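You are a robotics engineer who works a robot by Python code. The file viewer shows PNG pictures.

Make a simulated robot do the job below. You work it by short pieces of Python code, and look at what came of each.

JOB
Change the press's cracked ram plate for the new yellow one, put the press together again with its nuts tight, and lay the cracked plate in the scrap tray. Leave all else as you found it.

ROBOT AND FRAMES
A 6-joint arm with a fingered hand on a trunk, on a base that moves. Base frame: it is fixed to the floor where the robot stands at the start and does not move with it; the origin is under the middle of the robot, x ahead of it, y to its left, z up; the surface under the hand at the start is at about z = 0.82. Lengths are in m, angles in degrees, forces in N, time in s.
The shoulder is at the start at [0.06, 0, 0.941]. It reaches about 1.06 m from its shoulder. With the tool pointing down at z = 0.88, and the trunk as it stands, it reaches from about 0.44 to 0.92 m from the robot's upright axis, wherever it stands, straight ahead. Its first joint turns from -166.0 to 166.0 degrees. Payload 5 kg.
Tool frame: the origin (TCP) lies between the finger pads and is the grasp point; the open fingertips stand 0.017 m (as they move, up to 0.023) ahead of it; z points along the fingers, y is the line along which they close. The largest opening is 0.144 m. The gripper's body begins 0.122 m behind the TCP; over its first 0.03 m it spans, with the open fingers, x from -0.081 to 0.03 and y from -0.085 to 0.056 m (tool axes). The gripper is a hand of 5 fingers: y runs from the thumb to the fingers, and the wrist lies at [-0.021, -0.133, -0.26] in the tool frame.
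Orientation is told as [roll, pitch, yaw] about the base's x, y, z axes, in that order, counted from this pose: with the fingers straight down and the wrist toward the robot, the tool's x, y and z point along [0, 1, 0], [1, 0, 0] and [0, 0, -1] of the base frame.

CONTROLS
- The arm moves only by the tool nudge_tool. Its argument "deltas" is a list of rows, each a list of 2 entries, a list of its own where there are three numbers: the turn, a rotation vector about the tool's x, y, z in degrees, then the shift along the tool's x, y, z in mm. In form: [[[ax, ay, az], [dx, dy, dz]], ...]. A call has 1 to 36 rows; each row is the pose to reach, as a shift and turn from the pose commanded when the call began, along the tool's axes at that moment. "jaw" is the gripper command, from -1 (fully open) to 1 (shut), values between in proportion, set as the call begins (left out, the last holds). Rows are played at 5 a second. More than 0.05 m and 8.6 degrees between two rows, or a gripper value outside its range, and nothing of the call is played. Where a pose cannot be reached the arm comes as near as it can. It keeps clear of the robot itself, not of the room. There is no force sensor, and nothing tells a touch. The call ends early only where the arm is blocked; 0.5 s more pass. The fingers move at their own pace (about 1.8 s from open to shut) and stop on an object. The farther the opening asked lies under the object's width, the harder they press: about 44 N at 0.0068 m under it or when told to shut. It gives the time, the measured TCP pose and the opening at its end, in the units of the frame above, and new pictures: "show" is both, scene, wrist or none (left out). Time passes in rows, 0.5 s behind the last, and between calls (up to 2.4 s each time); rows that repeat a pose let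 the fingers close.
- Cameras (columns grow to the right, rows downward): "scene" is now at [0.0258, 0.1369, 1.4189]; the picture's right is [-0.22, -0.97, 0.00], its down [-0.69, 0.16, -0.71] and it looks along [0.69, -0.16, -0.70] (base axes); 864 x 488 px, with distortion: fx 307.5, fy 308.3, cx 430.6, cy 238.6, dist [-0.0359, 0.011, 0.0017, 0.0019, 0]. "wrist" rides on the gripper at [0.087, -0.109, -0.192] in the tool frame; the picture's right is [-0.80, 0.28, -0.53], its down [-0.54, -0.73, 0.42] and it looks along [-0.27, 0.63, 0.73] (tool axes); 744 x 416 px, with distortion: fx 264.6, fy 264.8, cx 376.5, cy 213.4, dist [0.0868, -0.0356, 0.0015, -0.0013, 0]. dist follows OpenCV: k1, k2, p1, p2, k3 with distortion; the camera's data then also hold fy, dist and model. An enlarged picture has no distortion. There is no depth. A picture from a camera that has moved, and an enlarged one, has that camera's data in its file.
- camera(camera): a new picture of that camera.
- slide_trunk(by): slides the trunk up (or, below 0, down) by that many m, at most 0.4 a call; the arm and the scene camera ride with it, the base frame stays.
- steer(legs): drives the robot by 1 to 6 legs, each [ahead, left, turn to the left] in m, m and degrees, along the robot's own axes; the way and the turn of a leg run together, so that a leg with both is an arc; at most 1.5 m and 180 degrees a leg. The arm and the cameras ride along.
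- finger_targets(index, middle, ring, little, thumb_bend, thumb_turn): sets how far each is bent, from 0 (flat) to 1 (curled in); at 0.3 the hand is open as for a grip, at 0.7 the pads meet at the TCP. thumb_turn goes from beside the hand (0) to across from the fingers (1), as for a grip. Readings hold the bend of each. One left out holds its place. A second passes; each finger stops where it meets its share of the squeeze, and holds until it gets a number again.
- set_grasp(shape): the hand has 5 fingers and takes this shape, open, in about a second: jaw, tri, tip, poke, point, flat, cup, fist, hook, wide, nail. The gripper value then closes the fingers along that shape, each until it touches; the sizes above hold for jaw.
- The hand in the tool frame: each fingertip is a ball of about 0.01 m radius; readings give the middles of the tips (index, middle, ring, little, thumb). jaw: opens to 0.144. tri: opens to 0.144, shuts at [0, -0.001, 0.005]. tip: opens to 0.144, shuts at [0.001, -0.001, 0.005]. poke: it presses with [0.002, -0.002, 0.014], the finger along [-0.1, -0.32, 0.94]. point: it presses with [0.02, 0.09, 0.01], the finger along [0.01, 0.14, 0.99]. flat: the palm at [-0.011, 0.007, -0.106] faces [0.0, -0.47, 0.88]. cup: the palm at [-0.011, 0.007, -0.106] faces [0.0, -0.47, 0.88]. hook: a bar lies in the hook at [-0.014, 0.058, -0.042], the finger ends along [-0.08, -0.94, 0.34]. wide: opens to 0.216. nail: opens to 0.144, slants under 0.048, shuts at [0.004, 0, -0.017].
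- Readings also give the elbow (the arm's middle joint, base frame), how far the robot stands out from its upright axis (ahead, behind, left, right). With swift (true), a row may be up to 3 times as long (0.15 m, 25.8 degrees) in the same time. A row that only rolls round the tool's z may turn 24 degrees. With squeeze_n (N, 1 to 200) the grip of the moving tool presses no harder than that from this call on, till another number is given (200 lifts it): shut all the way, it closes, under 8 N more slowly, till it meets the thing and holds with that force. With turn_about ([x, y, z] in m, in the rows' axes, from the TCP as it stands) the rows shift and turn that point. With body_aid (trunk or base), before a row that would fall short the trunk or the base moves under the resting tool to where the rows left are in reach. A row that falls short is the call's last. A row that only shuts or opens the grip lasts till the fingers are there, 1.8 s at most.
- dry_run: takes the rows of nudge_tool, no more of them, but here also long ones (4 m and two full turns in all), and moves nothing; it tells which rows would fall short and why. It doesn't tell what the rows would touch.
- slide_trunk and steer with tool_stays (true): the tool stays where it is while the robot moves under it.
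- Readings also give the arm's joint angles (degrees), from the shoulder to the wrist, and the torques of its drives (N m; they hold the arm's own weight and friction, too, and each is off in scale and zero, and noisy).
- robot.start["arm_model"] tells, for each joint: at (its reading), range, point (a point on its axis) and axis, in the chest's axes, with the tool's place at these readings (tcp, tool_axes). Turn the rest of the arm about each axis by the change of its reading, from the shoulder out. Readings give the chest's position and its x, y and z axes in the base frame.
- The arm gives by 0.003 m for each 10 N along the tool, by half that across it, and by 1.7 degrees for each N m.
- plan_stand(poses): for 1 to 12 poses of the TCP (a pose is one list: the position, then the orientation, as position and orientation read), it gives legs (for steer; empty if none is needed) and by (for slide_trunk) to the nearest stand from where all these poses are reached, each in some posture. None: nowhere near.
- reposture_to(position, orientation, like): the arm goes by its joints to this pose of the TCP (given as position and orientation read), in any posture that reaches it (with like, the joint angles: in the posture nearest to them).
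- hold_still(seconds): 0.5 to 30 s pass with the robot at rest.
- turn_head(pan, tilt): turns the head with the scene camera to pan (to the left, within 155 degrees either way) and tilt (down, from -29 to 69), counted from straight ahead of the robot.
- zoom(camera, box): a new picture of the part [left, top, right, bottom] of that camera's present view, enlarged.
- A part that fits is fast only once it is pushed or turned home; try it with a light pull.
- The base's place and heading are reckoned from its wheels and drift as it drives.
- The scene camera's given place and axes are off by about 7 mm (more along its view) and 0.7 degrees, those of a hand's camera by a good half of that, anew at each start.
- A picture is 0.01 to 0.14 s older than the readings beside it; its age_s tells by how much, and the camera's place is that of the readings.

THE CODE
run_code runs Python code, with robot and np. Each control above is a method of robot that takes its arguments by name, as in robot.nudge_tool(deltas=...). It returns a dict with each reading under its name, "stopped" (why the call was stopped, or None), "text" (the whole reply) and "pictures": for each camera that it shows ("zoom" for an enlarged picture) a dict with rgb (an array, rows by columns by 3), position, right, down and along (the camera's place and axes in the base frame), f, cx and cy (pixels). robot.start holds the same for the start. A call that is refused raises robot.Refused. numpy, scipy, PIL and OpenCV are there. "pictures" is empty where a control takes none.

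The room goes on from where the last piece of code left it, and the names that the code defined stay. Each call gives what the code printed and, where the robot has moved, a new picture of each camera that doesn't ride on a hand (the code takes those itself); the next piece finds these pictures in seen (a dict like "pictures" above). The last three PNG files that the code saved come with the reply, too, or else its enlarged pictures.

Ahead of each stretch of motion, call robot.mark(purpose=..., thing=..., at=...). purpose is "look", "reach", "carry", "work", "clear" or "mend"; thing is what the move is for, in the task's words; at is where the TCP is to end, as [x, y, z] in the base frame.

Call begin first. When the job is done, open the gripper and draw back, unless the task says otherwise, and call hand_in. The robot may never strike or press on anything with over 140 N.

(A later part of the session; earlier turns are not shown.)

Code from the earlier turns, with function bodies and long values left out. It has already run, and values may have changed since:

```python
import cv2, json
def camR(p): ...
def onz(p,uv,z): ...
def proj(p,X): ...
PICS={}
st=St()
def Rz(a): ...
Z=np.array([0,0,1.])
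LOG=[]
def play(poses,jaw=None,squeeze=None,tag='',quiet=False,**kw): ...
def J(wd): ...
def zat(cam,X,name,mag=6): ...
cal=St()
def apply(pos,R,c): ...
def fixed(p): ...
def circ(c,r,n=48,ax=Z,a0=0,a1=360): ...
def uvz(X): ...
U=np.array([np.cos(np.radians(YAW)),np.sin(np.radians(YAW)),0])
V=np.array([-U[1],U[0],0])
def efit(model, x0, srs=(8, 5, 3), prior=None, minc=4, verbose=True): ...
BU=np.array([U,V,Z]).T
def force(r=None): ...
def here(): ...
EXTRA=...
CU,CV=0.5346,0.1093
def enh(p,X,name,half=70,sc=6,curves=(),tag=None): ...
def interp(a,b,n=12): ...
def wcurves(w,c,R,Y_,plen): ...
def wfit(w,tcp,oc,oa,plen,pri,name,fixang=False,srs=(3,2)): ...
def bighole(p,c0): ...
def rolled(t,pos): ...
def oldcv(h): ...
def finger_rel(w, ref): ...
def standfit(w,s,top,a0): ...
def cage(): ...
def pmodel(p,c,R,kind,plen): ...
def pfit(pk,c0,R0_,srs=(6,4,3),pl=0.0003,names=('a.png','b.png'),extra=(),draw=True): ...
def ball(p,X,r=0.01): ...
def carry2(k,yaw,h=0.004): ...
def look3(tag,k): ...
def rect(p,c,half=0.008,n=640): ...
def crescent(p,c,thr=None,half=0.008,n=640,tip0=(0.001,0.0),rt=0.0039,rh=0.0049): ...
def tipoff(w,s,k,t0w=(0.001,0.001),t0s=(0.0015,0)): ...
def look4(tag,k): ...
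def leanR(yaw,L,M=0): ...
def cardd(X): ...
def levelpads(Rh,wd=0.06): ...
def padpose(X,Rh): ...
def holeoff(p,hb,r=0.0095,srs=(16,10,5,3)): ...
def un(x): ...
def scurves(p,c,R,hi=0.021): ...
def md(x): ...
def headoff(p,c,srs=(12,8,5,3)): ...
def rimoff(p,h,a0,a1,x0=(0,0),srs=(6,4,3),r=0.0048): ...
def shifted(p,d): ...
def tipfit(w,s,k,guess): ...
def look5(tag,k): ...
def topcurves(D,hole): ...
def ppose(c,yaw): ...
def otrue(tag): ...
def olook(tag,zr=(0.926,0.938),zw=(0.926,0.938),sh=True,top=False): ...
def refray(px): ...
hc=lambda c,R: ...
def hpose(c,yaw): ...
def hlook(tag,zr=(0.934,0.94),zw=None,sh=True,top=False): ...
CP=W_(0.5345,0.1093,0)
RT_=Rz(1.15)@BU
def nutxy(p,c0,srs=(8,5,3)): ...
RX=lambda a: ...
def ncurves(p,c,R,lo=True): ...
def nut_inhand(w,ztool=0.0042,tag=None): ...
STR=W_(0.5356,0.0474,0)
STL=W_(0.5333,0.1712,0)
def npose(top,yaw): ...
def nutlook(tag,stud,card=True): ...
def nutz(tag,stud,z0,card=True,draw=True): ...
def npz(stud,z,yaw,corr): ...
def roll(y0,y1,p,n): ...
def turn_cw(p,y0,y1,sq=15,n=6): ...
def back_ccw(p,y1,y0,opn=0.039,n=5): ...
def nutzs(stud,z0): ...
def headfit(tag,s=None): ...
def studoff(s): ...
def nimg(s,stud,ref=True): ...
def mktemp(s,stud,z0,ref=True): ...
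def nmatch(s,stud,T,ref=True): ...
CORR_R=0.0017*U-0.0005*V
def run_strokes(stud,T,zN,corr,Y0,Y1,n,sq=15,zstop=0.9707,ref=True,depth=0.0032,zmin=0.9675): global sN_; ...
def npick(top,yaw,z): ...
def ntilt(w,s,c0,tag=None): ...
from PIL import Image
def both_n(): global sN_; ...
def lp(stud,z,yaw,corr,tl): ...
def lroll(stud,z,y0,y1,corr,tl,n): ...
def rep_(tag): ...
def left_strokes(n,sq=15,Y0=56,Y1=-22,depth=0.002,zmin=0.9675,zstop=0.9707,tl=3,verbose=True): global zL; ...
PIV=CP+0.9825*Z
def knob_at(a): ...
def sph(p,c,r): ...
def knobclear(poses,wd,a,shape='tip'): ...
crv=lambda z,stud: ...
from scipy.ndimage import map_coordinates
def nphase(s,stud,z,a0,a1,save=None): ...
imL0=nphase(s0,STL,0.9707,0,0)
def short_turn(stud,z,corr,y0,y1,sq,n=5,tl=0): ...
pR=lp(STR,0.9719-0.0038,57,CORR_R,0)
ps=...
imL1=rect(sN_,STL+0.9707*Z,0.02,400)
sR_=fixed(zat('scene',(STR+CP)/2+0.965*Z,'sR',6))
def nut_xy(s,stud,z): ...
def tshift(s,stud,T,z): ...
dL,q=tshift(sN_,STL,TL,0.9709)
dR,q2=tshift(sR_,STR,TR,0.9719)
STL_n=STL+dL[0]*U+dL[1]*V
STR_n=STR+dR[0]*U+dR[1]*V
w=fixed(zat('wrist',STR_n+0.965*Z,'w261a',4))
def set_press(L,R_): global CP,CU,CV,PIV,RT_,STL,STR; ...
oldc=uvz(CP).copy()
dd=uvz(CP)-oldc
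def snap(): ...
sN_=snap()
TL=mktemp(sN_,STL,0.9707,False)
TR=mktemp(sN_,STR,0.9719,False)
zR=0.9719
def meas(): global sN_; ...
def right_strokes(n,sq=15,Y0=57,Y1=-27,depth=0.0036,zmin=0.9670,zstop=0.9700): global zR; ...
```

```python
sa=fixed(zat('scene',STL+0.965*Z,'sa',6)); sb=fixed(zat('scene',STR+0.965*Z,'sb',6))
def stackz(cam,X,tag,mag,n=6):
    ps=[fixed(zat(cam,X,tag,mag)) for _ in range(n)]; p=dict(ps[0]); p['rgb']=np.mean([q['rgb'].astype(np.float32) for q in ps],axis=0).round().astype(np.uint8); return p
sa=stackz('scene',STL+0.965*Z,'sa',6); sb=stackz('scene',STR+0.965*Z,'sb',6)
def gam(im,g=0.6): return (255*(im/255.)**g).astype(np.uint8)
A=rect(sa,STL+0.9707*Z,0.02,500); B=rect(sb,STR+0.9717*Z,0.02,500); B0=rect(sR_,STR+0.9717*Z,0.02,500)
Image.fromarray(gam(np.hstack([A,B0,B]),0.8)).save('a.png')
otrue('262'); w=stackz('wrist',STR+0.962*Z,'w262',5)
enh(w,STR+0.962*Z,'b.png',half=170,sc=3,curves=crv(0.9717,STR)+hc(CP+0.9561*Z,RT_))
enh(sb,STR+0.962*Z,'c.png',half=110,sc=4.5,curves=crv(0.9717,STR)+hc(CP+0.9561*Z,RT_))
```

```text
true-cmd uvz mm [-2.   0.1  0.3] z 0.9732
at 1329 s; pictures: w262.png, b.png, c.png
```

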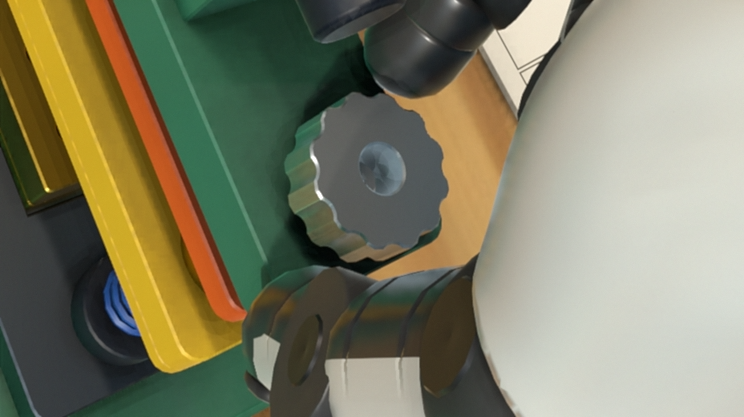

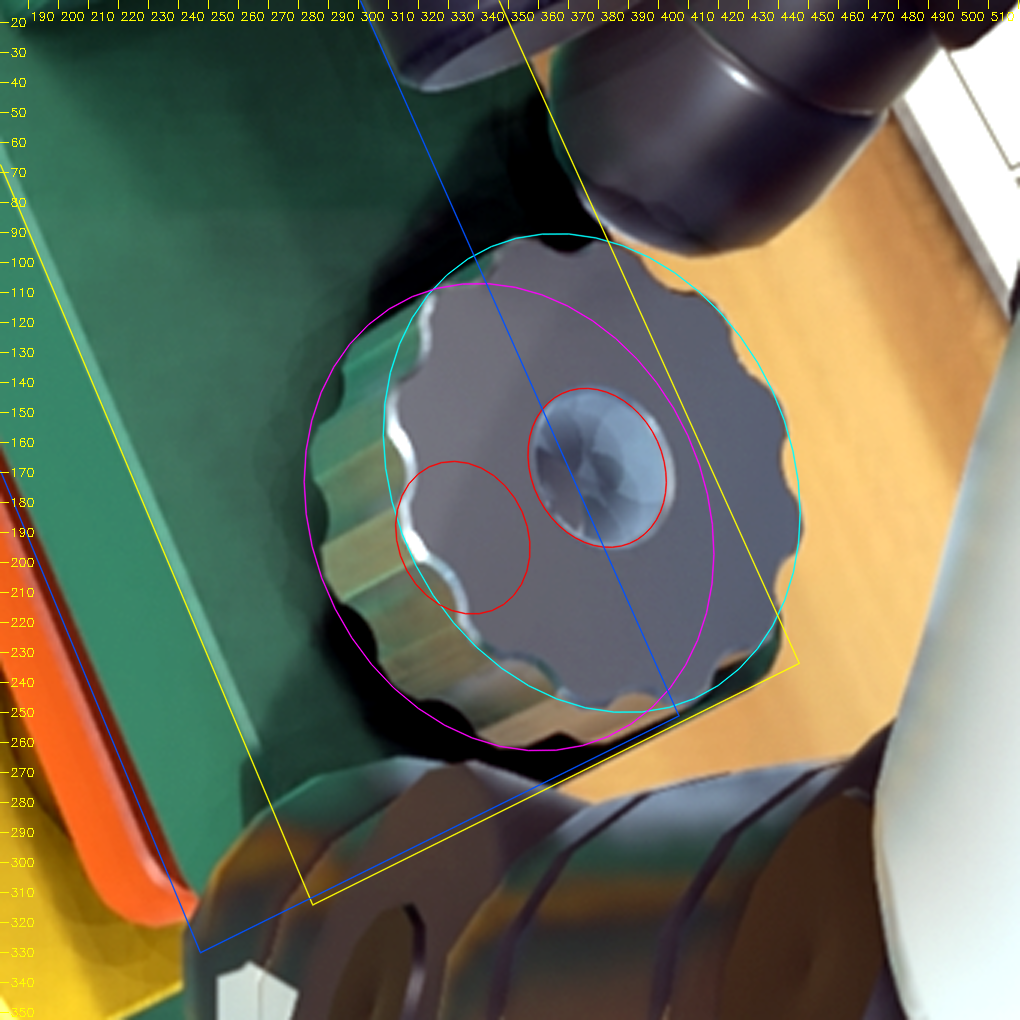

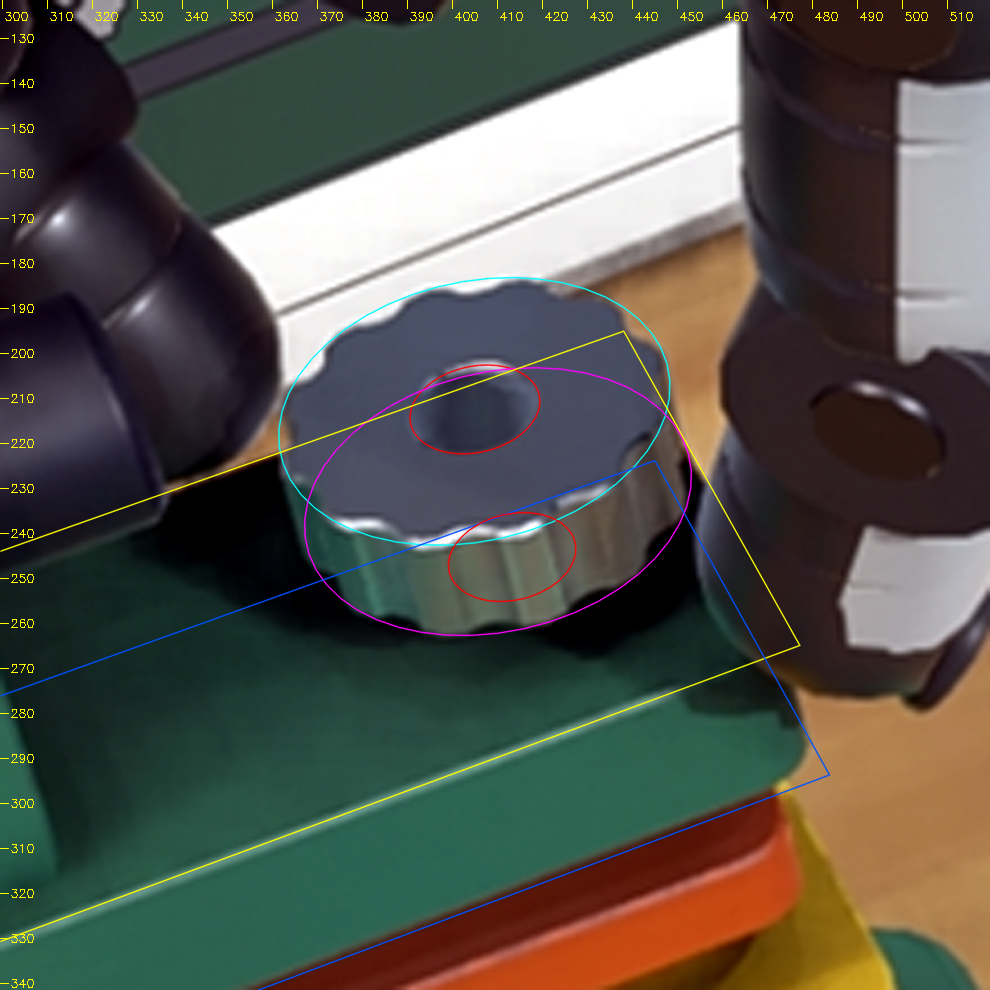

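View a.png

```text
The path a.png is not an absolute path, it should start with `/`. Maybe you meant /a.png?
```

```python
import os,glob
print(os.getcwd()); fs=sorted(glob.glob('*'),key=os.path.getmtime); print(len(fs)); print(fs[:140])
pics=[k for k,v in globals().items() if isinstance(v,dict) and 'rgb' in v]; print(pics)
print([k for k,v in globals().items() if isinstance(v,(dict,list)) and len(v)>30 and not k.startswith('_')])
Image.fromarray(gam(np.hstack([A,B0,B]),0.8)).save('a.png')
```

```text
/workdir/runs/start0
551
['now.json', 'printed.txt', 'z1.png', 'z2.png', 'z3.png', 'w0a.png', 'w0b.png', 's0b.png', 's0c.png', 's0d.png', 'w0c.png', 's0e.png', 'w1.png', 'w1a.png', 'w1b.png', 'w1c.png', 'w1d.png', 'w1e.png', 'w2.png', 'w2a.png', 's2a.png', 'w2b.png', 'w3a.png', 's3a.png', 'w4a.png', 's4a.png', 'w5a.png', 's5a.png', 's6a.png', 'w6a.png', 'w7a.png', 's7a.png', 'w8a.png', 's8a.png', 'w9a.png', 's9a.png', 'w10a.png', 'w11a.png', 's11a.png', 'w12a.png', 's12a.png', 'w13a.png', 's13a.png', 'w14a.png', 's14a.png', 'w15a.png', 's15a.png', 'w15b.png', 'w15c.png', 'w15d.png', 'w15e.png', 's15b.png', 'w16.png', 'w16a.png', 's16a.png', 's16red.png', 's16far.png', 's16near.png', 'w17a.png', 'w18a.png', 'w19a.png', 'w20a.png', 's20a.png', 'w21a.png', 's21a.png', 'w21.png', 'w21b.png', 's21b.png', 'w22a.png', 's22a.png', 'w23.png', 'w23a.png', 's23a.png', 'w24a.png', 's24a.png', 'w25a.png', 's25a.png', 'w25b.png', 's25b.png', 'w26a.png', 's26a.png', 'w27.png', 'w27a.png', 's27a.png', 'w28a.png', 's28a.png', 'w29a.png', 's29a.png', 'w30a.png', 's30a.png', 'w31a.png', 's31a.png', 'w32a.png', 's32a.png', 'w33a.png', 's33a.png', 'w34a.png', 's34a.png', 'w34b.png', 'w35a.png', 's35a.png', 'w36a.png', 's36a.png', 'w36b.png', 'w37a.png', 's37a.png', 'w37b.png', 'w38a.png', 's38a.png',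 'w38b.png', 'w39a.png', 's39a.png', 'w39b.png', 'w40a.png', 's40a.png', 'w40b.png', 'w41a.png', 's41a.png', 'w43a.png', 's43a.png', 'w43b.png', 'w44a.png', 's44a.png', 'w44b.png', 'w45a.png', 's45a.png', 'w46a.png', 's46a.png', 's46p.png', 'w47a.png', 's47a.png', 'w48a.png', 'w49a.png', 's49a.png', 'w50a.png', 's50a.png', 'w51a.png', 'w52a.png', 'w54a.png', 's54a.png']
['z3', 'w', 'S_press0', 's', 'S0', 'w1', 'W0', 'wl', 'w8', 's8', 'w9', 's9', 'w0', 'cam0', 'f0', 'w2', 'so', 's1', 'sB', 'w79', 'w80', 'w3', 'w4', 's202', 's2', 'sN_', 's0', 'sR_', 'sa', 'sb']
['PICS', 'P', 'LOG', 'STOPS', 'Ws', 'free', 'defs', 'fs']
at 1329 s; pictures: a.png
```

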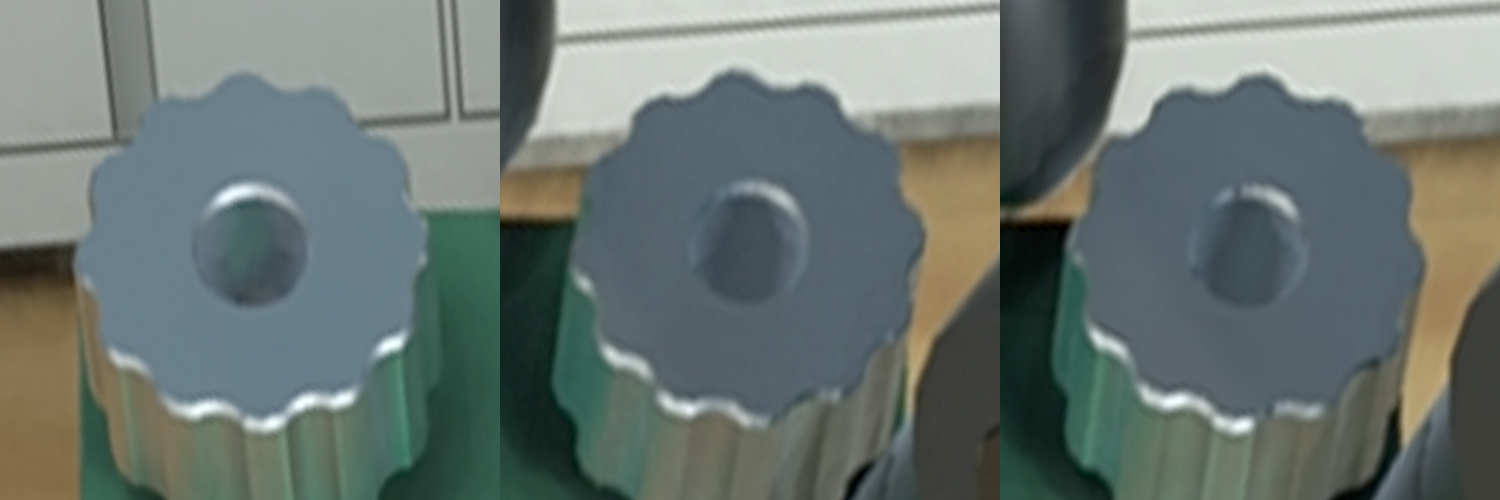

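```python
ks=list(PICS.keys()); print(len(ks)); 
for k in ks[:48]:
    p=PICS[k]; print(k,uvz(np.array(p['position'])).round(3),p['rgb'].shape,round(p['f']))
print(len(LOG),type(LOG[0])); print(str(LOG[0])[:600])
```

```text
547
S_press0 [0.065 0.123 1.419] (486, 864, 3) 1645
W0 [ 0.434 -0.048  1.203] (416, 744, 3) 265
w0a [ 0.434 -0.048  1.203] (417, 744, 3) 601
w0b [ 0.434 -0.048  1.203] (417, 744, 3) 798
s0b [0.065 0.123 1.419] (486, 864, 3) 2296
S0 [0.065 0.123 1.419] (488, 864, 3) 308
s0c [0.065 0.123 1.419] (486, 864, 3) 1647
s0d [0.065 0.123 1.419] (486, 864, 3) 1661
w0c [ 0.434 -0.048  1.203] (417, 744, 3) 636
s0e [0.065 0.123 1.419] (486, 864, 3) 1141
w1 [0.437 0.099 1.203] (416, 744, 3) 265
w1a [0.437 0.099 1.203] (417, 744, 3) 1074
w1b [0.437 0.099 1.203] (417, 744, 3) 1084
w1c [0.437 0.099 1.203] (417, 744, 3) 1638
w1d [0.437 0.099 1.203] (417, 744, 3) 1587
w1e [0.437 0.099 1.203] (417, 744, 3) 702
w2 [0.476 0.139 1.2  ] (416, 744, 3) 265
w2a [0.476 0.139 1.2  ] (417, 744, 3) 1070
s2a [0.065 0.124 1.419] (486, 864, 3) 1820
w2b [0.476 0.139 1.2  ] (417, 744, 3) 1089
w3a [0.469 0.14  1.181] (417, 744, 3) 1069
s3a [0.065 0.124 1.419] (486, 864, 3) 1808
w4a [0.439 0.104 1.182] (417, 744, 3) 1069
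s4a [0.065 0.124 1.419] (486, 864, 3) 1820
w5a [ 0.447 -0.018  1.182] (417, 744, 3) 1596
s5a [0.065 0.123 1.419] (486, 864, 3) 1808
s6a [0.066 0.123 1.419] (486, 864, 3) 1808
w6a [ 0.448 -0.017  1.184] (417, 744, 3) 1596
w7a [ 0.416 -0.008  1.198] (417, 744, 3) 1330
s7a [0.065 0.124 1.419] (486, 864, 3) 1808
w8a [ 0.416 -0.007  1.201] (417, 744, 3) 1595
s8a [0.065 0.123 1.419] (486, 864, 3) 1808
w9a [ 0.416 -0.007  1.197] (417, 744, 3) 1595
s9a [0.064 0.124 1.419] (486, 864, 3) 1808
w10a [0.469 0.136 1.184] (417, 744, 3) 1596
w11a [ 0.447 -0.015  1.186] (417, 744, 3) 1596
s11a [0.066 0.124 1.419] (486, 864, 3) 1808
sN [0.065 0.124 1.419] (486, 864, 3) 1802
w12a [ 0.448 -0.016  1.187] (417, 744, 3) 1596
s12a [0.066 0.123 1.419] (486, 864, 3) 1808
w13a [ 0.448 -0.016  1.187] (417, 744, 3) 1596
s13a [0.066 0.123 1.419] (486, 864, 3) 1808
wN [0.41  0.25  1.168] (417, 744, 3) 1069
w14a [ 0.432 -0.102  1.056] (417, 744, 3) 1340
s14a [0.065 0.123 1.419] (486, 864, 3) 1817
w15a [ 0.433 -0.101  1.048] (417, 744, 3) 1331
s15a [0.065 0.123 1.419] (486, 864, 3) 1835
w15b [ 0.433 -0.101  1.048] (417, 744, 3) 600
473 <class 'dict'>
{'tag': '', 'cp': array([ 0.5389, -0.0073,  1.0128]), 'cR': array([[ 0.,  1.,  0.],
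       [ 1.,  0.,  0.],
       [ 0.,  0., -1.]]), 'r': {'stopped': None, 'clock': 0.0, 'position': [0.5389, -0.0073, 1.0128], 'orientation': [0.0, 0.1, 0.0], 'width': 0.1433, 'shape': 'jaw', 'bend': [0.3, 0.3, 0.3, 0.3, 0.3, 0.97], 'fingertips': [[0.0091, 0.0807, 0.0052], [-0.0157, 0.0825, 0.0069], [-0.0388, 0.0831, -0.0004], [-0.0616, 0.0795, -0.0254], [-0.0002, -0.083, 0.0032]], 'joint angles': [4.8, -17.0, 0.0, 115.0, -9.8, 52.6, -20.6], 'joint torques': [0.19, -19.0, 0.32, -26.84, 0.44, -1.63, 0.02], 'elbow
at 1329 s; pictures: none, as the robot has not moved
```

```python
p0=fixed(PICS['S_press0']); p1=stackz('scene',CP+0.93*Z,'s263',5.35)
Image.fromarray(np.vstack([p0['rgb'],p1['rgb']])).resize((1296,1458),Image.LANCZOS).save('a.png')
for L in LOG[:60]:
    r=L['r']; print(round(r['clock']),L['tag'],np.round(uvz(np.array(r['position'])),4),r['orientation'],r['width'],force(r))
```

```text
0  [ 0.5132 -0.1645  1.0128] [0.0, 0.1, 0.0] 0.1433 F uvz [-0.9 -0.2  0.2] M [-0.04  0.12 -0.05]
1  [ 0.5132 -0.1644  1.013 ] [-0.1, 0.1, -0.1] 0.1402 F uvz [-1.8 -0.3  1.1] M [-0.01 -0.11 -0.01]
4  [0.5464 0.0089 1.0121] [-0.4, -0.1, 16.7] 0.0479 F uvz [-0.  -0.3  0.1] M [-0.14 -0.11 -0.13]
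6  [0.5409 0.0492 0.9891] [19.8, -0.1, -28.2] 0.0465 F uvz [-1.8  0.1  0.4] M [-0.08 -0.13 -0.04]
7  [0.5353 0.0498 0.9724] [19.8, -0.1, -28.2] 0.0428 F uvz [-1.2  0.3  0.5] M [0.07 0.06 0.07]
10  [0.5353 0.0488 0.9733] [19.7, 0.1, -3.0] 0.0231 F uvz [ 1.  -2.6  2.5] M [-0.18 -0.03 -0.08]
12  [0.5369 0.0479 0.9725] [19.9, -0.2, 61.9] 0.0231 F uvz [-4.2 -4.7  0.4] M [ 0.13 -0.02 -0.07]
16  [0.534  0.0495 0.9724] [20.3, -0.3, -28.2] 0.0392 F uvz [-0.6 -0.4 -0. ] M [ 0.08 -0.04  0.07]
20  [0.5374 0.0468 0.973 ] [19.8, -0.3, 62.1] 0.0212 F uvz [ 4.5 -2.4 -0.4] M [0.05 0.08 0.07]
24  [0.5348 0.0481 0.9723] [20.4, 0.0, -28.1] 0.0415 F uvz [ 0.6  0.1 -0.4] M [ 0.07  0.1  -0.05]
28  [0.539  0.0499 0.973 ] [19.8, -0.2, 62.0] 0.0191 F uvz [ 1.8 -4.6 -1.9] M [ 0.08 -0.09 -0.12]
32  [0.5342 0.0478 0.9737] [20.0, -0.2, -28.2] 0.0424 F uvz [-0.4  0.8  0.3] M [-0.03 -0.04  0.05]
36  [0.5373 0.0475 0.974 ] [19.4, -0.1, 62.1] 0.0215 F uvz [ 8.8 -1.9 -5. ] M [-0.08 -0.14 -0.17]
39  [0.5195 0.0334 0.9895] [20.1, -0.7, 47.0] 0.0426 F uvz [-0.1  0.8 12.4] M [ 0.33 -0.18  0.34]
42  [0.519  0.0337 0.9891] [20.1, 0.0, 47.1] 0.0415 F uvz [-1.6 -0.8  3.3] M [0.08 0.13 0.15]
46  [0.5185 0.0353 0.9873] [20.5, -0.1, 47.5] 0.0388 F uvz [-12.2   5.7   6.5] M [ 0.58 -0.12  0.49]
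49  [0.5357 0.0494 0.9744] [20.2, -0.1, -28.2] 0.0435 F uvz [0.8 0.6 0.1] M [0.02 0.12 0.02]
54  [0.5381 0.0485 0.9752] [19.7, 0.2, 61.9] 0.0198 F uvz [ 4.3  0.5 -8.2] M [ 0.05 -0.18 -0.15]
57  [0.5322 0.0501 0.9753] [20.2, -0.2, -27.9] 0.0401 F uvz [-0.7  0.9  0. ] M [-0.07 -0.13 -0.04]
62  [0.5373 0.0475 0.9754] [20.1, -0.1, 62.1] 0.0256 F uvz [-0.  -4.2 -7.3] M [0.25 0.07 0.04]
65  [0.5341 0.0484 0.9764] [20.0, -0.2, -28.0] 0.0433 F uvz [-2.6 -0.5  2. ] M [ 0.02  0.3  -0.14]
69  [0.539  0.049  0.9766] [19.8, -0.2, 62.2] 0.0243 F uvz [ 1.8 -5.  -6.4] M [ 0.04  0.07 -0.01]
73  [0.535  0.0475 0.9768] [20.1, -0.2, -28.0] 0.0414 F uvz [ 0.2 -0.2 -0.1] M [ 0.15 -0.06  0.06]
77  [0.5377 0.0475 0.9768] [19.7, 0.0, 62.0] 0.0232 F uvz [ 3.9 -4.  -5.1] M [ 0.14 -0.15 -0.16]
81  [0.5353 0.0488 0.9756] [20.1, -0.2, -28.1] 0.0405 F uvz [-0.   1.1 -0.2] M [-0.03 -0.1   0.08]
85  [0.5378 0.048  0.9755] [20.0, -0.2, 62.0] 0.0205 F uvz [ 7.7 -0.  -8.1] M [-0.04  0.15 -0.05]
89  [0.5347 0.0482 0.977 ] [20.1, -0.2, -28.0] 0.0408 F uvz [ 0.2 -0.2 -0.5] M [ 0.08 -0.13  0.07]
93  [0.538  0.0477 0.977 ] [20.0, 0.0, 62.4] 0.0234 F uvz [ 1.  -2.5 -4.8] M [ 0.11  0.   -0.11]
97  [0.5351 0.049  0.9755] [20.1, -0.4, -28.1] 0.0406 F uvz [-0.2  0.4 -0.3] M [ 0.14 -0.14  0.05]
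101  [0.539  0.0495 0.9773] [19.7, -0.1, 62.3] 0.0201 F uvz [ 4.5 -4.3 -7.9] M [ 0.04 -0.13 -0.12]
101  [0.5376 0.0476 0.9779] [19.8, -0.1, 62.4] 0.0201 F uvz [  5.   -4.4 -13.1] M [ 0.17  0.02 -0.1 ]
105  [0.5339 0.0507 0.977 ] [20.2, -0.1, -28.0] 0.0407 F uvz [ 0.4  0.9 -0.8] M [-0.08 -0.06 -0.01]
109  [0.5369 0.049  0.9779] [19.7, 0.2, 62.0] 0.0214 F uvz [ 3.5 -0.4 -8.8] M [0.28 0.01 0.01]
113  [0.5358 0.0497 0.9775] [20.3, -0.3, -27.9] 0.0424 F uvz [-0.5 -0.1 -0.1] M [ 0.05  0.11 -0.01]
117  [0.5378 0.0486 0.9772] [19.9, 0.1, 62.3] 0.0241 F uvz [ 2.   0.6 -4.9] M [-0.03 -0.14 -0.12]
121  [0.535  0.0487 0.9774] [20.2, 0.0, -28.3] 0.0405 F uvz [-0.9  0.3  0.8] M [-0.03  0.06 -0.11]
125  [0.5394 0.048  0.978 ] [19.9, 0.2, 62.2] 0.025 F uvz [ 5.  -0.6 -8. ] M [ 0.3  -0.08 -0.03]
128  [0.5348 0.0501 0.9779] [20.3, -0.2, -28.0] 0.0385 F uvz [ 0.2  0.  -0.4] M [ 0.08 -0.13  0.1 ]
132  [0.5379 0.0493 0.9791] [19.6, 0.1, 61.9] 0.0227 F uvz [-1.5  0.6 -2.7] M [ 0.03 -0.13 -0.01]
136  [ 0.522  -0.0377  0.8456] [20.1, 0.2, 61.9] 0.0222 F uvz [-0.7  1.  -3.5] M [ 0.52 -0.12  0.05]
137  [ 0.5215 -0.0367  0.8375] [19.9, 0.0, 61.9] 0.0222 F uvz [ 0.3 -0.2  9.9] M [ 0.43 -0.14  0.17]
137  [ 0.5199 -0.0355  0.8375] [19.9, 0.0, 61.9] 0.0241 F uvz [0.1 2.  1.8] M [ 0.13 -0.22 -0.1 ]
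142  [0.5385 0.1839 0.9925] [-42.3, 0.1, -27.7] 0.0428 F uvz [ 1.1 -0.1 -3.2] M [0.29 0.11 0.07]
144  [0.5387 0.1762 0.9721] [-42.3, -0.2, -28.0] 0.0407 F uvz [2.3 1.1 2.2] M [ 0.23 -0.01  0.12]
148  [0.5356 0.1759 0.9711] [-42.3, -0.1, 68.9] 0.0182 F uvz [ 5.2 -3.8  6.4] M [0.12 0.1  0.08]
152  [0.5391 0.1756 0.9712] [-41.5, -0.1, -28.3] 0.0412 F uvz [ 5.7  0.9 -1.3] M [0.28 0.04 0.26]
160  [0.5304 0.1772 0.9735] [-41.9, 0.5, 68.4] 0.0278 F uvz [-13.6   4.2   7. ] M [-0.06  0.46  0.11]
164  [0.5392 0.1779 0.971 ] [-41.5, 0.0, -27.9] 0.0397 F uvz [ 3.6  0.7 -0.6] M [0.21 0.03 0.23]
168  [0.5293 0.1782 0.9749] [-41.6, 0.6, 68.5] 0.0244 F uvz [-18.8   2.    9.6] M [ 0.08  0.55 -0.05]
173  [0.5402 0.1756 0.9696] [-41.6, -0.3, -28.1] 0.0423 F uvz [ 6.   1.2 -0.9] M [ 0.21 -0.02  0.32]
176  [0.5288 0.1775 0.9737] [-41.7, 0.7, 68.4] 0.0282 F uvz [-18.4   2.1   7.6] M [0.09 0.4  0.03]
180  [0.5404 0.1775 0.9701] [-41.8, -0.1, -28.2] 0.0396 F uvz [ 4.7  1.5 -0.6] M [0.09 0.08 0.19]
184  [0.5307 0.1773 0.9735] [-42.0, 0.0, 68.8] 0.0235 F uvz [-13.9   3.5   6.9] M [-0.04  0.41  0.17]
188  [0.541  0.1766 0.9697] [-41.8, -0.1, -28.3] 0.0392 F uvz [2.8 0.9 0.8] M [-0.06  0.09  0.14]
196  [0.5279 0.1765 0.974 ] [-42.0, 0.1, 68.6] 0.0227 F uvz [-15.2   1.3   5.7] M [0.1  0.24 0.15]
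200  [0.5397 0.1764 0.9713] [-41.8, -0.2, -28.0] 0.0427 F uvz [ 4.6  0.3 -0.6] M [0.29 0.03 0.22]
205  [0.5296 0.1767 0.9736] [-41.7, 0.4, 68.5] 0.0276 F uvz [-18.3   0.9   8.3] M [0.04 0.5  0.03]
209  [0.5401 0.1754 0.9726] [-41.7, -0.2, -28.3] 0.0411 F uvz [ 4.1  1.  -0.6] M [0.19 0.03 0.23]
214  [0.5331 0.1738 0.9722] [-42.1, -0.2, 69.2] 0.0276 F uvz [-6.8 -4.2  0.8] M [-0.04  0.19  0.  ]
218  [0.5393 0.1761 0.9709] [-41.7, 0.0, -28.1] 0.0403 F uvz [2.3 1.3 1.9] M [-0.09  0.08  0.13]
at 1329 s; pictures: s263.png, a.png
```

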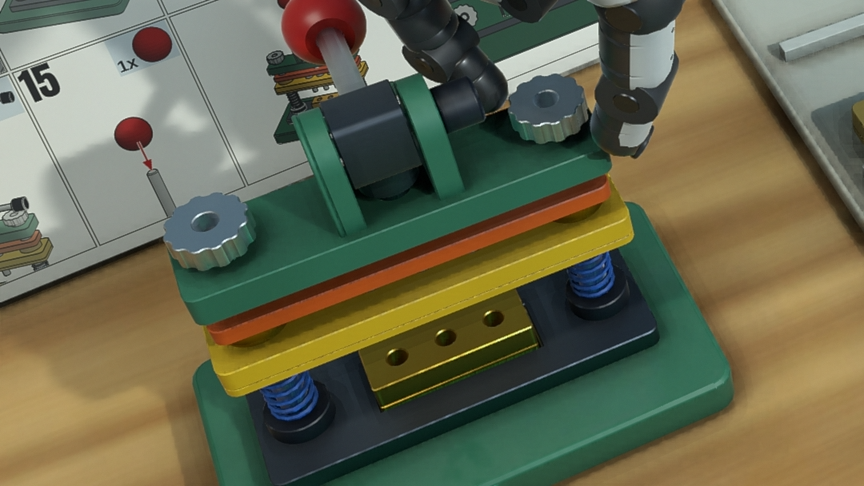

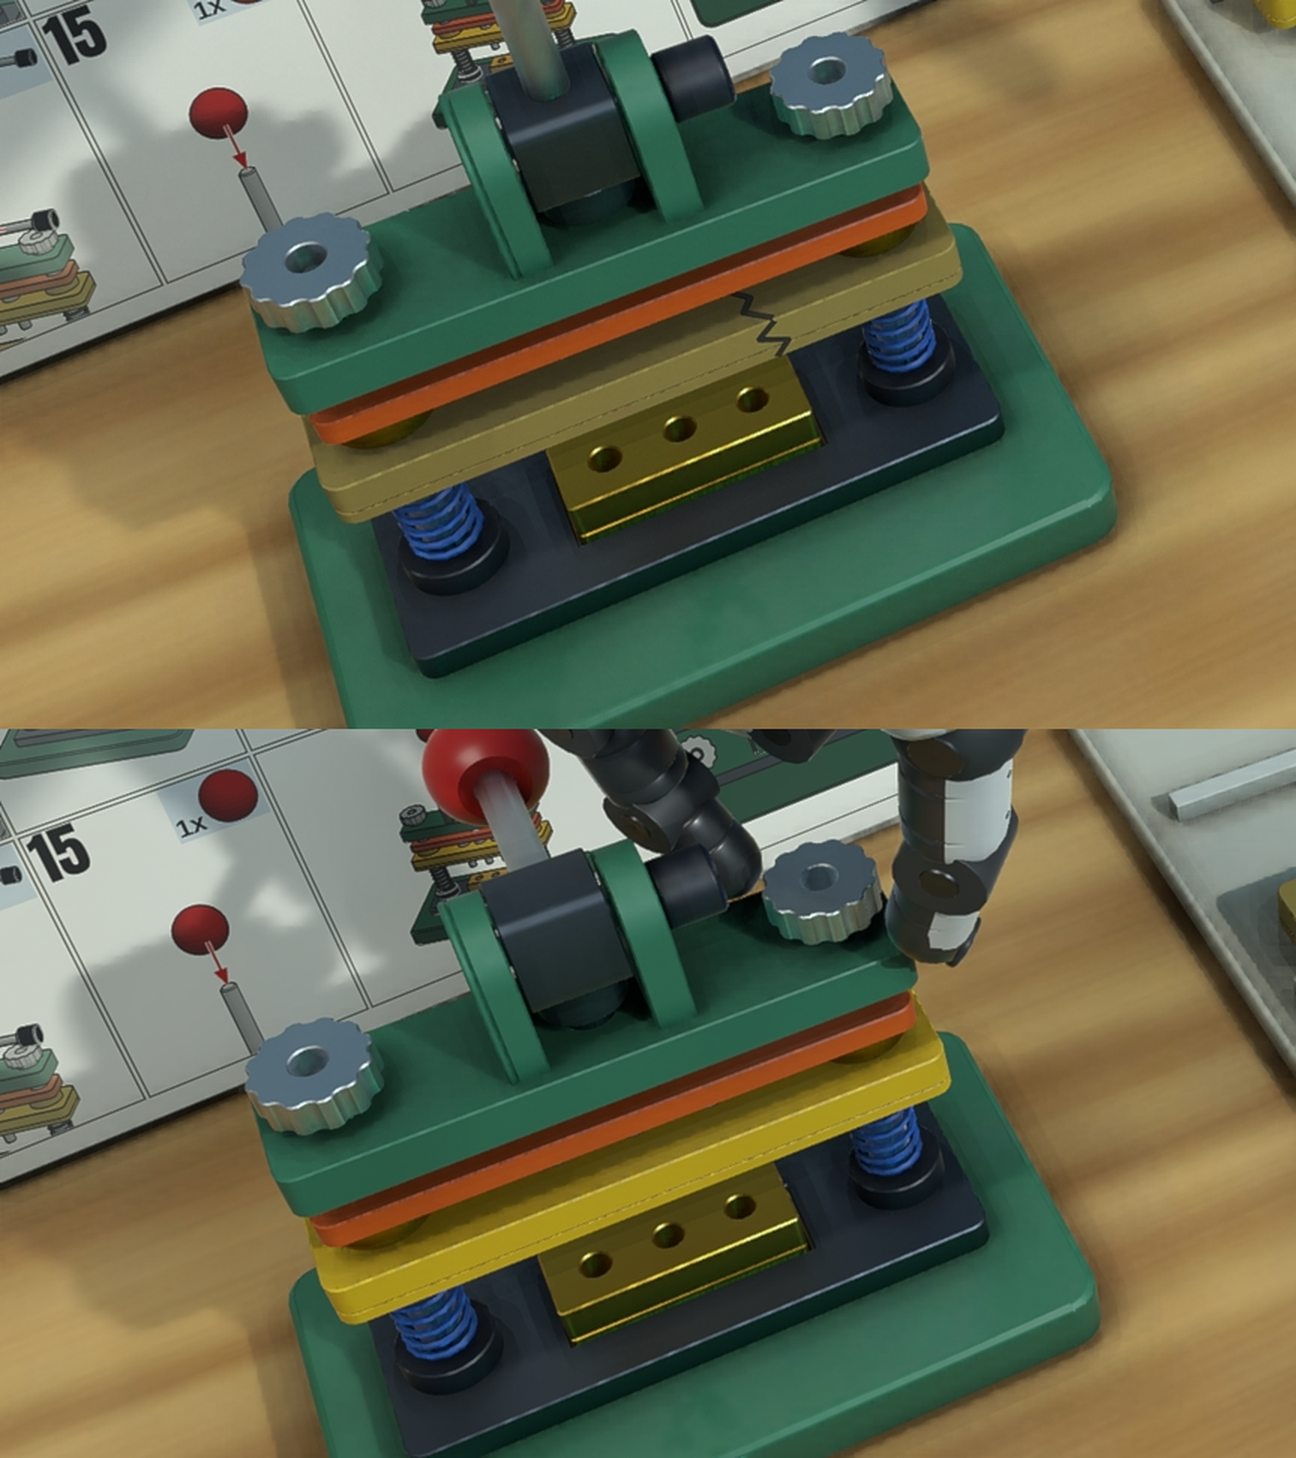

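```python
def gray(p,c,half,n): return cv2.cvtColor(rect(p,c,half,n),cv2.COLOR_RGB2GRAY).astype(np.float32)
def tmatch(pa,pb,c,th=0.006,sr=0.008,res=1e-4):
    ta=gray(pa,c,th,int(round(2*th/res))+1); ib=gray(pb,c,th+sr,int(round(2*(th+sr)/res))+1)
    m=cv2.matchTemplate(ib,ta,cv2.TM_CCOEFF_NORMED); _,v,_,(x,y)=cv2.minMaxLoc(m)
    def sub(a,b,c_): return 0.5*(a-c_)/(a-2*b+c_+1e-12)
    fx_=sub(m[y,x-1],m[y,x],m[y,x+1]) if 0<x<m.shape[1]-1 else 0; fy_=sub(m[y-1,x],m[y,x],m[y+1,x]) if 0<y<m.shape[0]-1 else 0
    k=(m.shape[0]-1)/2; return np.array([-(y+fy_-k),-(x+fx_-k)])*res,v
def compare(p1,verbose=True):
    base={'dieFL':((287,438),0.846),'dieFR':((663,275),0.846),'baseFR':((738,322),0.836),'baseRR':((642,153),0.836),'baseRL':((198,322),0.836),'washL':((300,378),0.852),'washR':((607,255),0.852)}
    A_=[];b_=[]
    for k,(px,z) in base.items():
        c=onz(p0,px,z); d,q=tmatch(p0,p1,c,0.009); r=uvz(c)[:2]-np.array([0.535,0.11])
        if verbose: print(k,uvz(c).round(4),(d*1000).round(2),round(q,2))
        if q>0.9: A_+=[[1,0,-r[1]],[0,1,r[0]]]; b_+=list(d)
    x,res,_,_=np.linalg.lstsq(np.array(A_),np.array(b_),rcond=None); print('rigid',(x[:2]*1000).round(2),np.degrees(x[2]).round(2),'res',((np.array(A_)@x-b_)*1000).round(2))
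    out={}
    for k,(px,z,th) in {'nutL':((204,172),0.9703,0.0062),'nutR':((551,48),0.9703,0.0062),'headFL':((189,255),0.956,0.007),'headFR':((612,100),0.956,0.007),'earL':((355,180),0.956,0.008),'earR':((455,143),0.956,0.008),'orangeFL':((215,285),0.931,0.006),'orangeFR':((612,135),0.931,0.006)}.items():
        c=onz(p0,px,z); d,q=tmatch(p0,p1,c,th); r=uvz(c)[:2]-np.array([0.535,0.11]); e=d-(x[:2]+x[2]*np.array([-r[1],r[0]]))
        ray=uvz(c-p1['position']); ray=ray[:2]/-ray[2]; dz=e@ray/(ray@ray); out[k]=dz
        print(k,uvz(c).round(4),'apparent dz %.2f'%(dz*1000),'lat',((e-dz*ray)*1000).round(2),'q %.2f'%q)
    return x,out
x_,out_=compare(p1)
```

```text
dieFL [0.5136 0.1873 0.846 ] [-7.15  8.  ] 0.0
dieFR [0.5158 0.033  0.846 ] [-0.   -4.46] 0.99
baseFR [0.4852 0.0133 0.836 ] [-0.03 -4.78] 0.98
baseRR [0.5944 0.0142 0.836 ] [ 0.11 -5.74] 0.76
baseRL [0.5965 0.2081 0.836 ] [ 0.99 -5.26] 0.88
washL [0.534 0.176 0.852] [ 0.91 -4.7 ] 0.95
washR [0.5326 0.0505 0.852 ] [ 0.66 -5.36] 0.9
rigid [ 0.61 -4.92] -0.31 res [ 0.2  -0.36  0.12  0.13  0.06 -0.22 -0.37  0.45]
nutL [0.5366 0.173  0.9703] apparent dz -0.17 lat [ 0.01 -0.11] q 0.96
nutR [0.5364 0.0498 0.9703] apparent dz 1.16 lat [-0.03 -0.18] q 0.75
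headFL [0.5157 0.1864 0.956 ] apparent dz -0.56 lat [-0.01  0.09] q 0.99
headFR [0.514  0.0367 0.956 ] apparent dz -8.60 lat [0.3  1.62] q 0.63
earL [0.5217 0.1292 0.956 ] apparent dz -0.17 lat [ 0.   -0.07] q 0.99
earR [0.5216 0.0935 0.956 ] apparent dz 0.15 lat [-0.01 -0.12] q 0.99
orangeFL [0.5221 0.1848 0.931 ] apparent dz -0.72 lat [ 0.03 -0.24] q 0.91
orangeFR [0.5211 0.0386 0.931 ] apparent dz -0.67 lat [0.02 0.09] q 0.91
at 1329 s; pictures: none, as the robot has not moved
```

```python
def phase(s,stud,z,a0=-60,a1=60):
    # knurl phase (deg, mod 30; grows clockwise) from the far rim against its background
    c=stud+z*Z; x=efit(lambda x:[(s,circ(c+x[0]*U+x[1]*V,0.00475,40))],np.zeros(2),srs=(8,5,3),verbose=False); c=c+x[0]*U+x[1]*V
    a=np.radians(np.arange(a0,a1,0.5)); g=s['rgb'].astype(np.float32).mean(2); val=0
    for r in (0.0132,0.0135,0.0138):
        X=c+r*(np.outer(np.cos(a),U)-np.outer(np.sin(a),V)); uv=proj(s,X); val=val+map_coordinates(g,[uv[:,1],uv[:,0]],order=1)
    val=-(val-np.polyval(np.polyfit(a,val,2),a)); return (np.degrees(np.angle((val*np.exp(12j*a)).sum()))/12)%30
print(phase(sR_,STR,0.9719,-45,45),phase(sb,STR,0.9717,-45,45),phase(sN_,STR,0.9717,-45,45))
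ph=phase(sN_,STR,0.9717,-45,45)
play([lp(STR,0.9668,57,CORR_R,0)],quiet=True)
right_strokes(1,sq=23,Y0=57,Y1=-18,depth=0.005,zmin=0.9666)
print(ph,phase(sN_,STR,zR,-45,45))
```

```text
23.08671336968432 1.766329284947665 2.77727596937237
  turn: t 1332 err [-3.1  0.6  1.6] w 0.0211 tips [[1.1, 18.5, 3.4], [-0.6, -17.1, 4.0]] F uvz [-6.   1.5  5.7] M [-0.16 -0.09 -0.14]
  back: t 1336 err [-1.2 -0.3  1. ] w 0.0388 tips [[-0.1, 30.3, 5.2], [0.2, -30.1, 4.2]] F uvz [ 1.6  0.7 -0.8] M [-0.08  0.13  0.08]
  left 0.9708 lat [ 0. -0.] q 1.00 | right 0.9715 lat [0. 0.] q 0.97
stroke 0 z 0.9714 dz -0.29
2.77727596937237 15.517193650406929
at 1336 s; pictures: scene, sN.png
```

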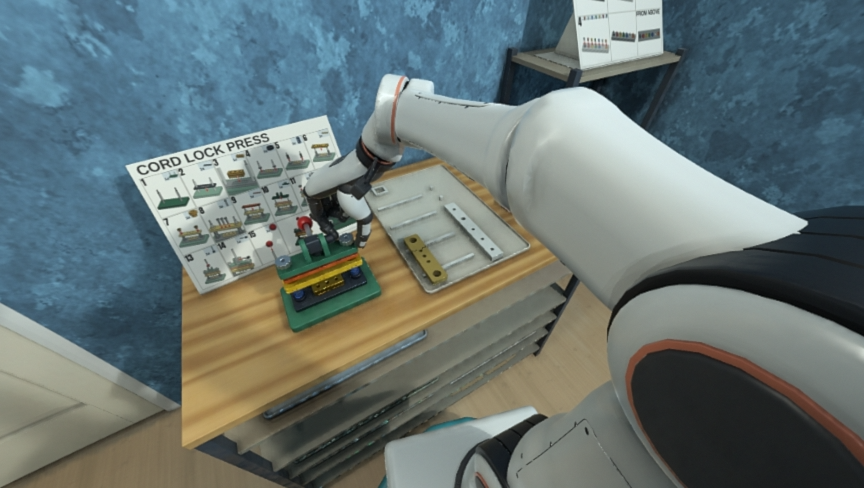

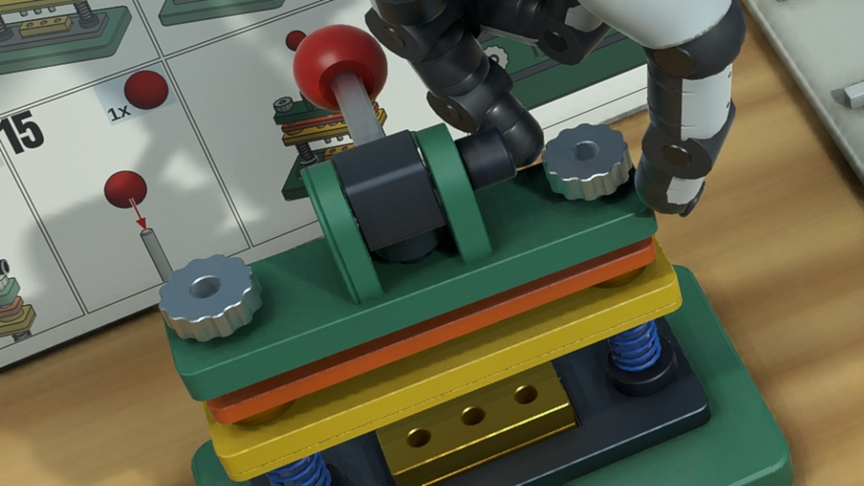

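```python
for i in range(4):
    ph=phase(sN_,STR,zR,-45,45); z0=zR
    right_strokes(1,sq=23,Y0=57,Y1=-18,depth=0.005,zmin=0.9664)
    d=(phase(sN_,STR,zR,-45,45)-ph)%30; print('phase step %.1f'%d)
    if st.bad or zR>z0-0.00015 or abs(d-14)>5: break
```

```text
turn: t 1339 err [-0.9 -6.5  1. ] w 0.0158 tips [[1.5, 14.1, 2.5], [-10.0, 4.9, -4.2]] F uvz [ -2.5 -23.4  -1.2] M [-0.21 -0.22 -0.24]
  back: t 1342 err [-3.7  0.5  1.6] w 0.0387 tips [[0.0, 29.7, 6.2], [0.1, -30.5, 3.2]] F uvz [ 1.  -0.2 -1.5] M [ 0.04 -0.16 -0.06]
  left 0.9708 lat [ 0. -0.] q 1.00 | right 0.9713 lat [0. 0.] q 0.98
stroke 0 z 0.9713 dz -0.18
phase step 18.2
  turn: t 1346 err [-4.  -0.   1.2] w 0.0222 tips [[2.1, 19.9, 3.9], [-3.1, -16.0, 3.4]] F uvz [-4.3  2.3  5.5] M [-0.09  0.03 -0.11]
  back: t 1350 err [-2.8  0.4  0.6] w 0.0404 tips [[1.1, 30.1, 5.7], [-1.0, -30.9, 3.6]] F uvz [ 0.  -0.1 -0.7] M [-0.07 -0.04  0.09]
  left 0.9707 lat [ 0.  -0.1] q 1.00 | right 0.9710 lat [-0.  -0.1] q 0.98
stroke 0 z 0.9710 dz -0.26
phase step 4.2
at 1350 s; pictures: scene, sN.png
```

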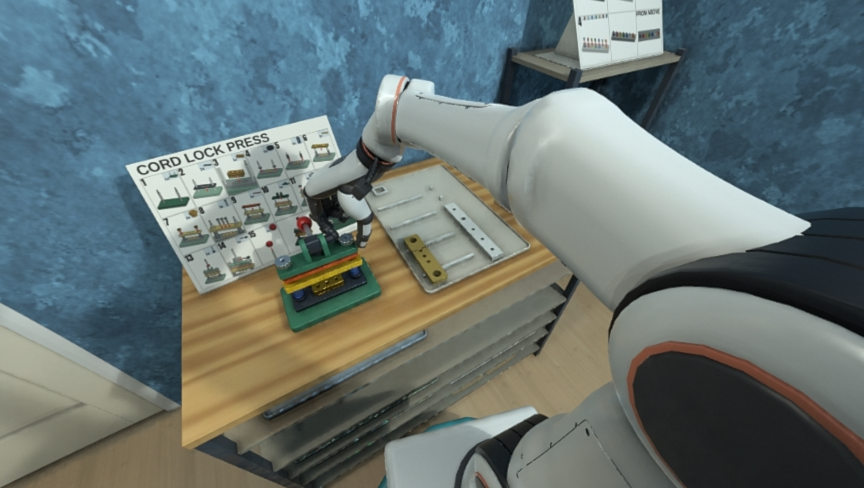

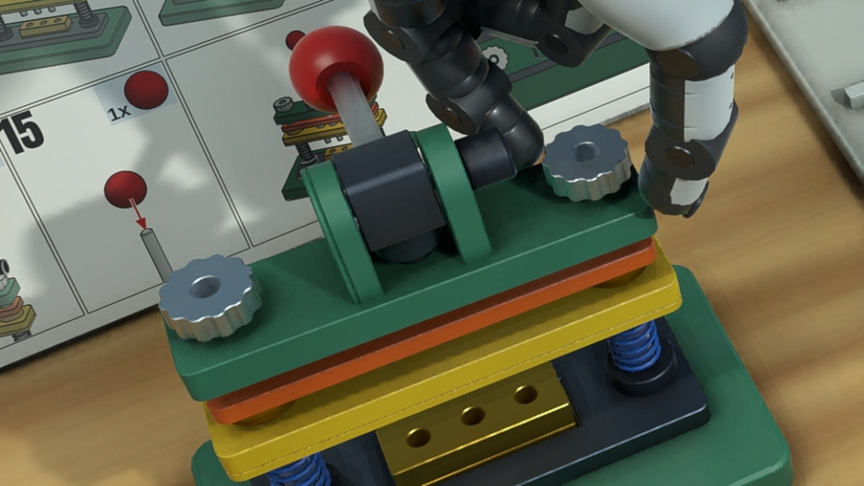

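```python
def nut_in_tool(stud,z,tag='wT',draw=False):
    w=zat('wrist',stud+(z-0.004)*Z,tag,4); pos,R=apply(np.array(w['position']),camR(w),cal.corr['wrist']); q=dict(w); q.update(position=pos,right=R[:,0],down=R[:,1],along=R[:,2])
    zt=st.mp[2]-z  # keep the nut's height as the readings give it
    c=nut_xy(q,stud,z+0.0007)
    if draw: enh(q,stud+(z-0.004)*Z,'a.png',half=150,sc=3,curves=crv(z+0.0007,c))
    return c-np.r_[st.mp[:2],0], st.mR.T@(c+z*Z-st.mp)
d,ot=nut_in_tool(STR,zR,draw=True); print('nut - TCP uv',(uvz(d)*1000).round(1),'tool',(ot*1000).round(1))
otrue('264'); print('stud - true',(uvz(STR-st.tp)*1000).round(1), 'true-meas',(uvz(st.tp-st.mp)*1000).round(1))
print(st.r['joint angles'],st.r.keys()); print(st.r['text'] if 'text' in st.r else '')
for L in LOG[-14:]:
    r=L['r']; print(round(r['clock']),np.round(uvz(np.array(r['position'])-L['cp'])*1000,1),r['orientation'],r['joint angles'])
```

```text
nut - TCP uv [1.2 0.2 0. ] tool [-0.6  1.1  1. ]
Traceback (most recent call last):
  File "code27", line 4, in quiet
    with contextlib.redirect_stdout(io.StringIO()): return f(*a,**k)
                                                           ~^^^^^^^^
  File "code19", line 35, in calstop
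    s=add_stop(name,T,tcp=(st.mp.copy(),st.mR.copy())); s['cmd']=(st.p.copy(),st.R.copy()); s['loose']=loose
  File "code13", line 18, in add_stop
    G=cardpts(GR); p,R=stop_pose(s); I,M=warp(tiles,p,R,G); B=norm_img(I,M)
                                         ~~~~^^^^^^^^^^^^^
  File "code11", line 25, in warp
    acc+=w*cv2.remap(gray(p),uv[...,0],uv[...,1],cv2.INTER_CUBIC); ws+=w
                     ~~~~^^^
TypeError: gray() missing 3 required positional arguments: 'c', 'half', and 'n'
at 1350 s; pictures: wT.png, a.png
```

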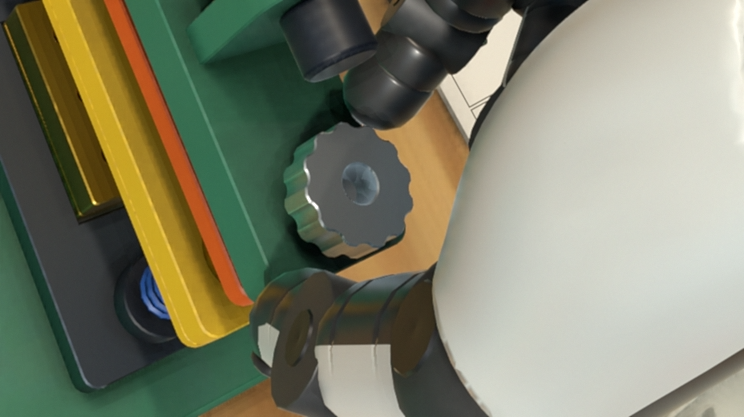

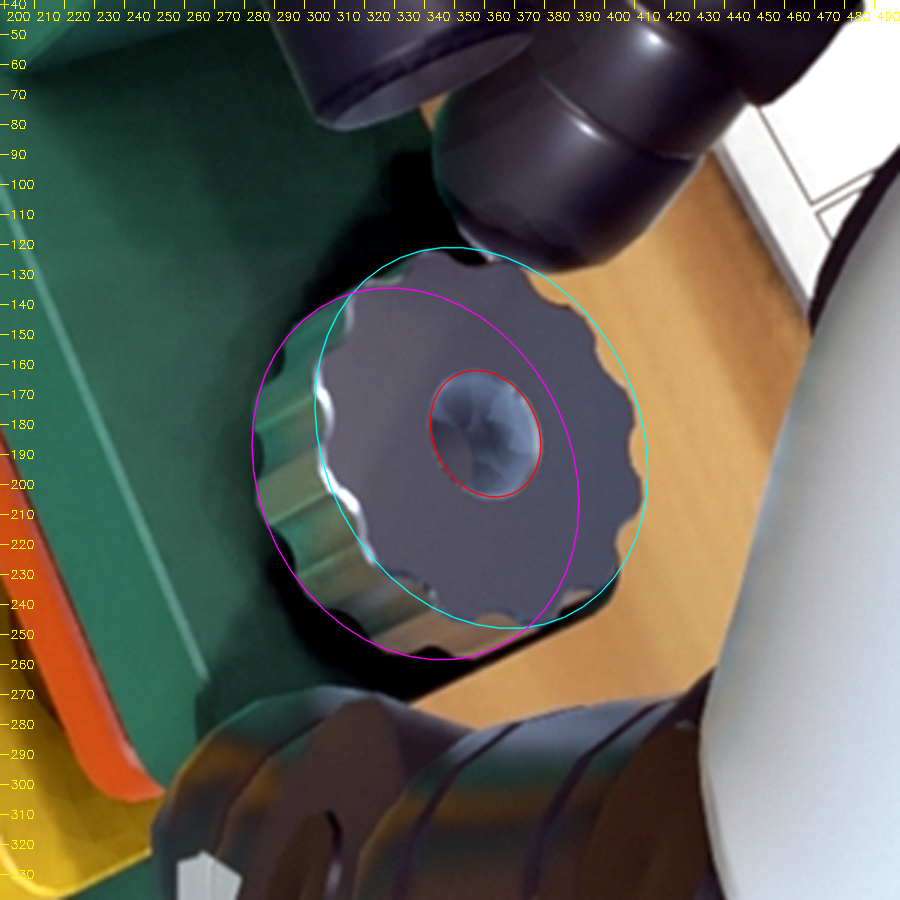

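```python
import linecache,re,ast
srcs={k:''.join(v[2]) for k,v in linecache.cache.items() if k.startswith('code') and len(v)>2}
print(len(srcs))
names=['gray','phase','compare','snap','meas','crv','gam','sph','stackz','lp','lroll','nut_xy','tshift','tmatch','both_n','rep_','set_press','knob_at','knobclear','nphase','ntilt','short_turn']
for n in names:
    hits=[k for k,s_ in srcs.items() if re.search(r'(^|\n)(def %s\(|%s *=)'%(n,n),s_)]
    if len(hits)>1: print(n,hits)
for k,s_ in srcs.items():
    m=re.search(r'(^|\n)(def gray\(.*|gray *=.*)',s_)
    if m: print(k,s_[m.start():m.start()+260])
```

```text
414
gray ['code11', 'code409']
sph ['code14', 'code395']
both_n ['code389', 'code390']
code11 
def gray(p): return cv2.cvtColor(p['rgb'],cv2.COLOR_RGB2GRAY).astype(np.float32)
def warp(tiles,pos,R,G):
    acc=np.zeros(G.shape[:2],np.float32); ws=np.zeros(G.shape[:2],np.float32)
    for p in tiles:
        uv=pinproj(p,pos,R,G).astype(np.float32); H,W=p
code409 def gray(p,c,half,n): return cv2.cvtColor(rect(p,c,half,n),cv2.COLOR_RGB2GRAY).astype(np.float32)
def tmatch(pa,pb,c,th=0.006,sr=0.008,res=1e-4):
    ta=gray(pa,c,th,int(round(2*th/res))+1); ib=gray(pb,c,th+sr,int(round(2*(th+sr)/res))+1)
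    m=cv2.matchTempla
at 1350 s; pictures: none, as the robot has not moved
```

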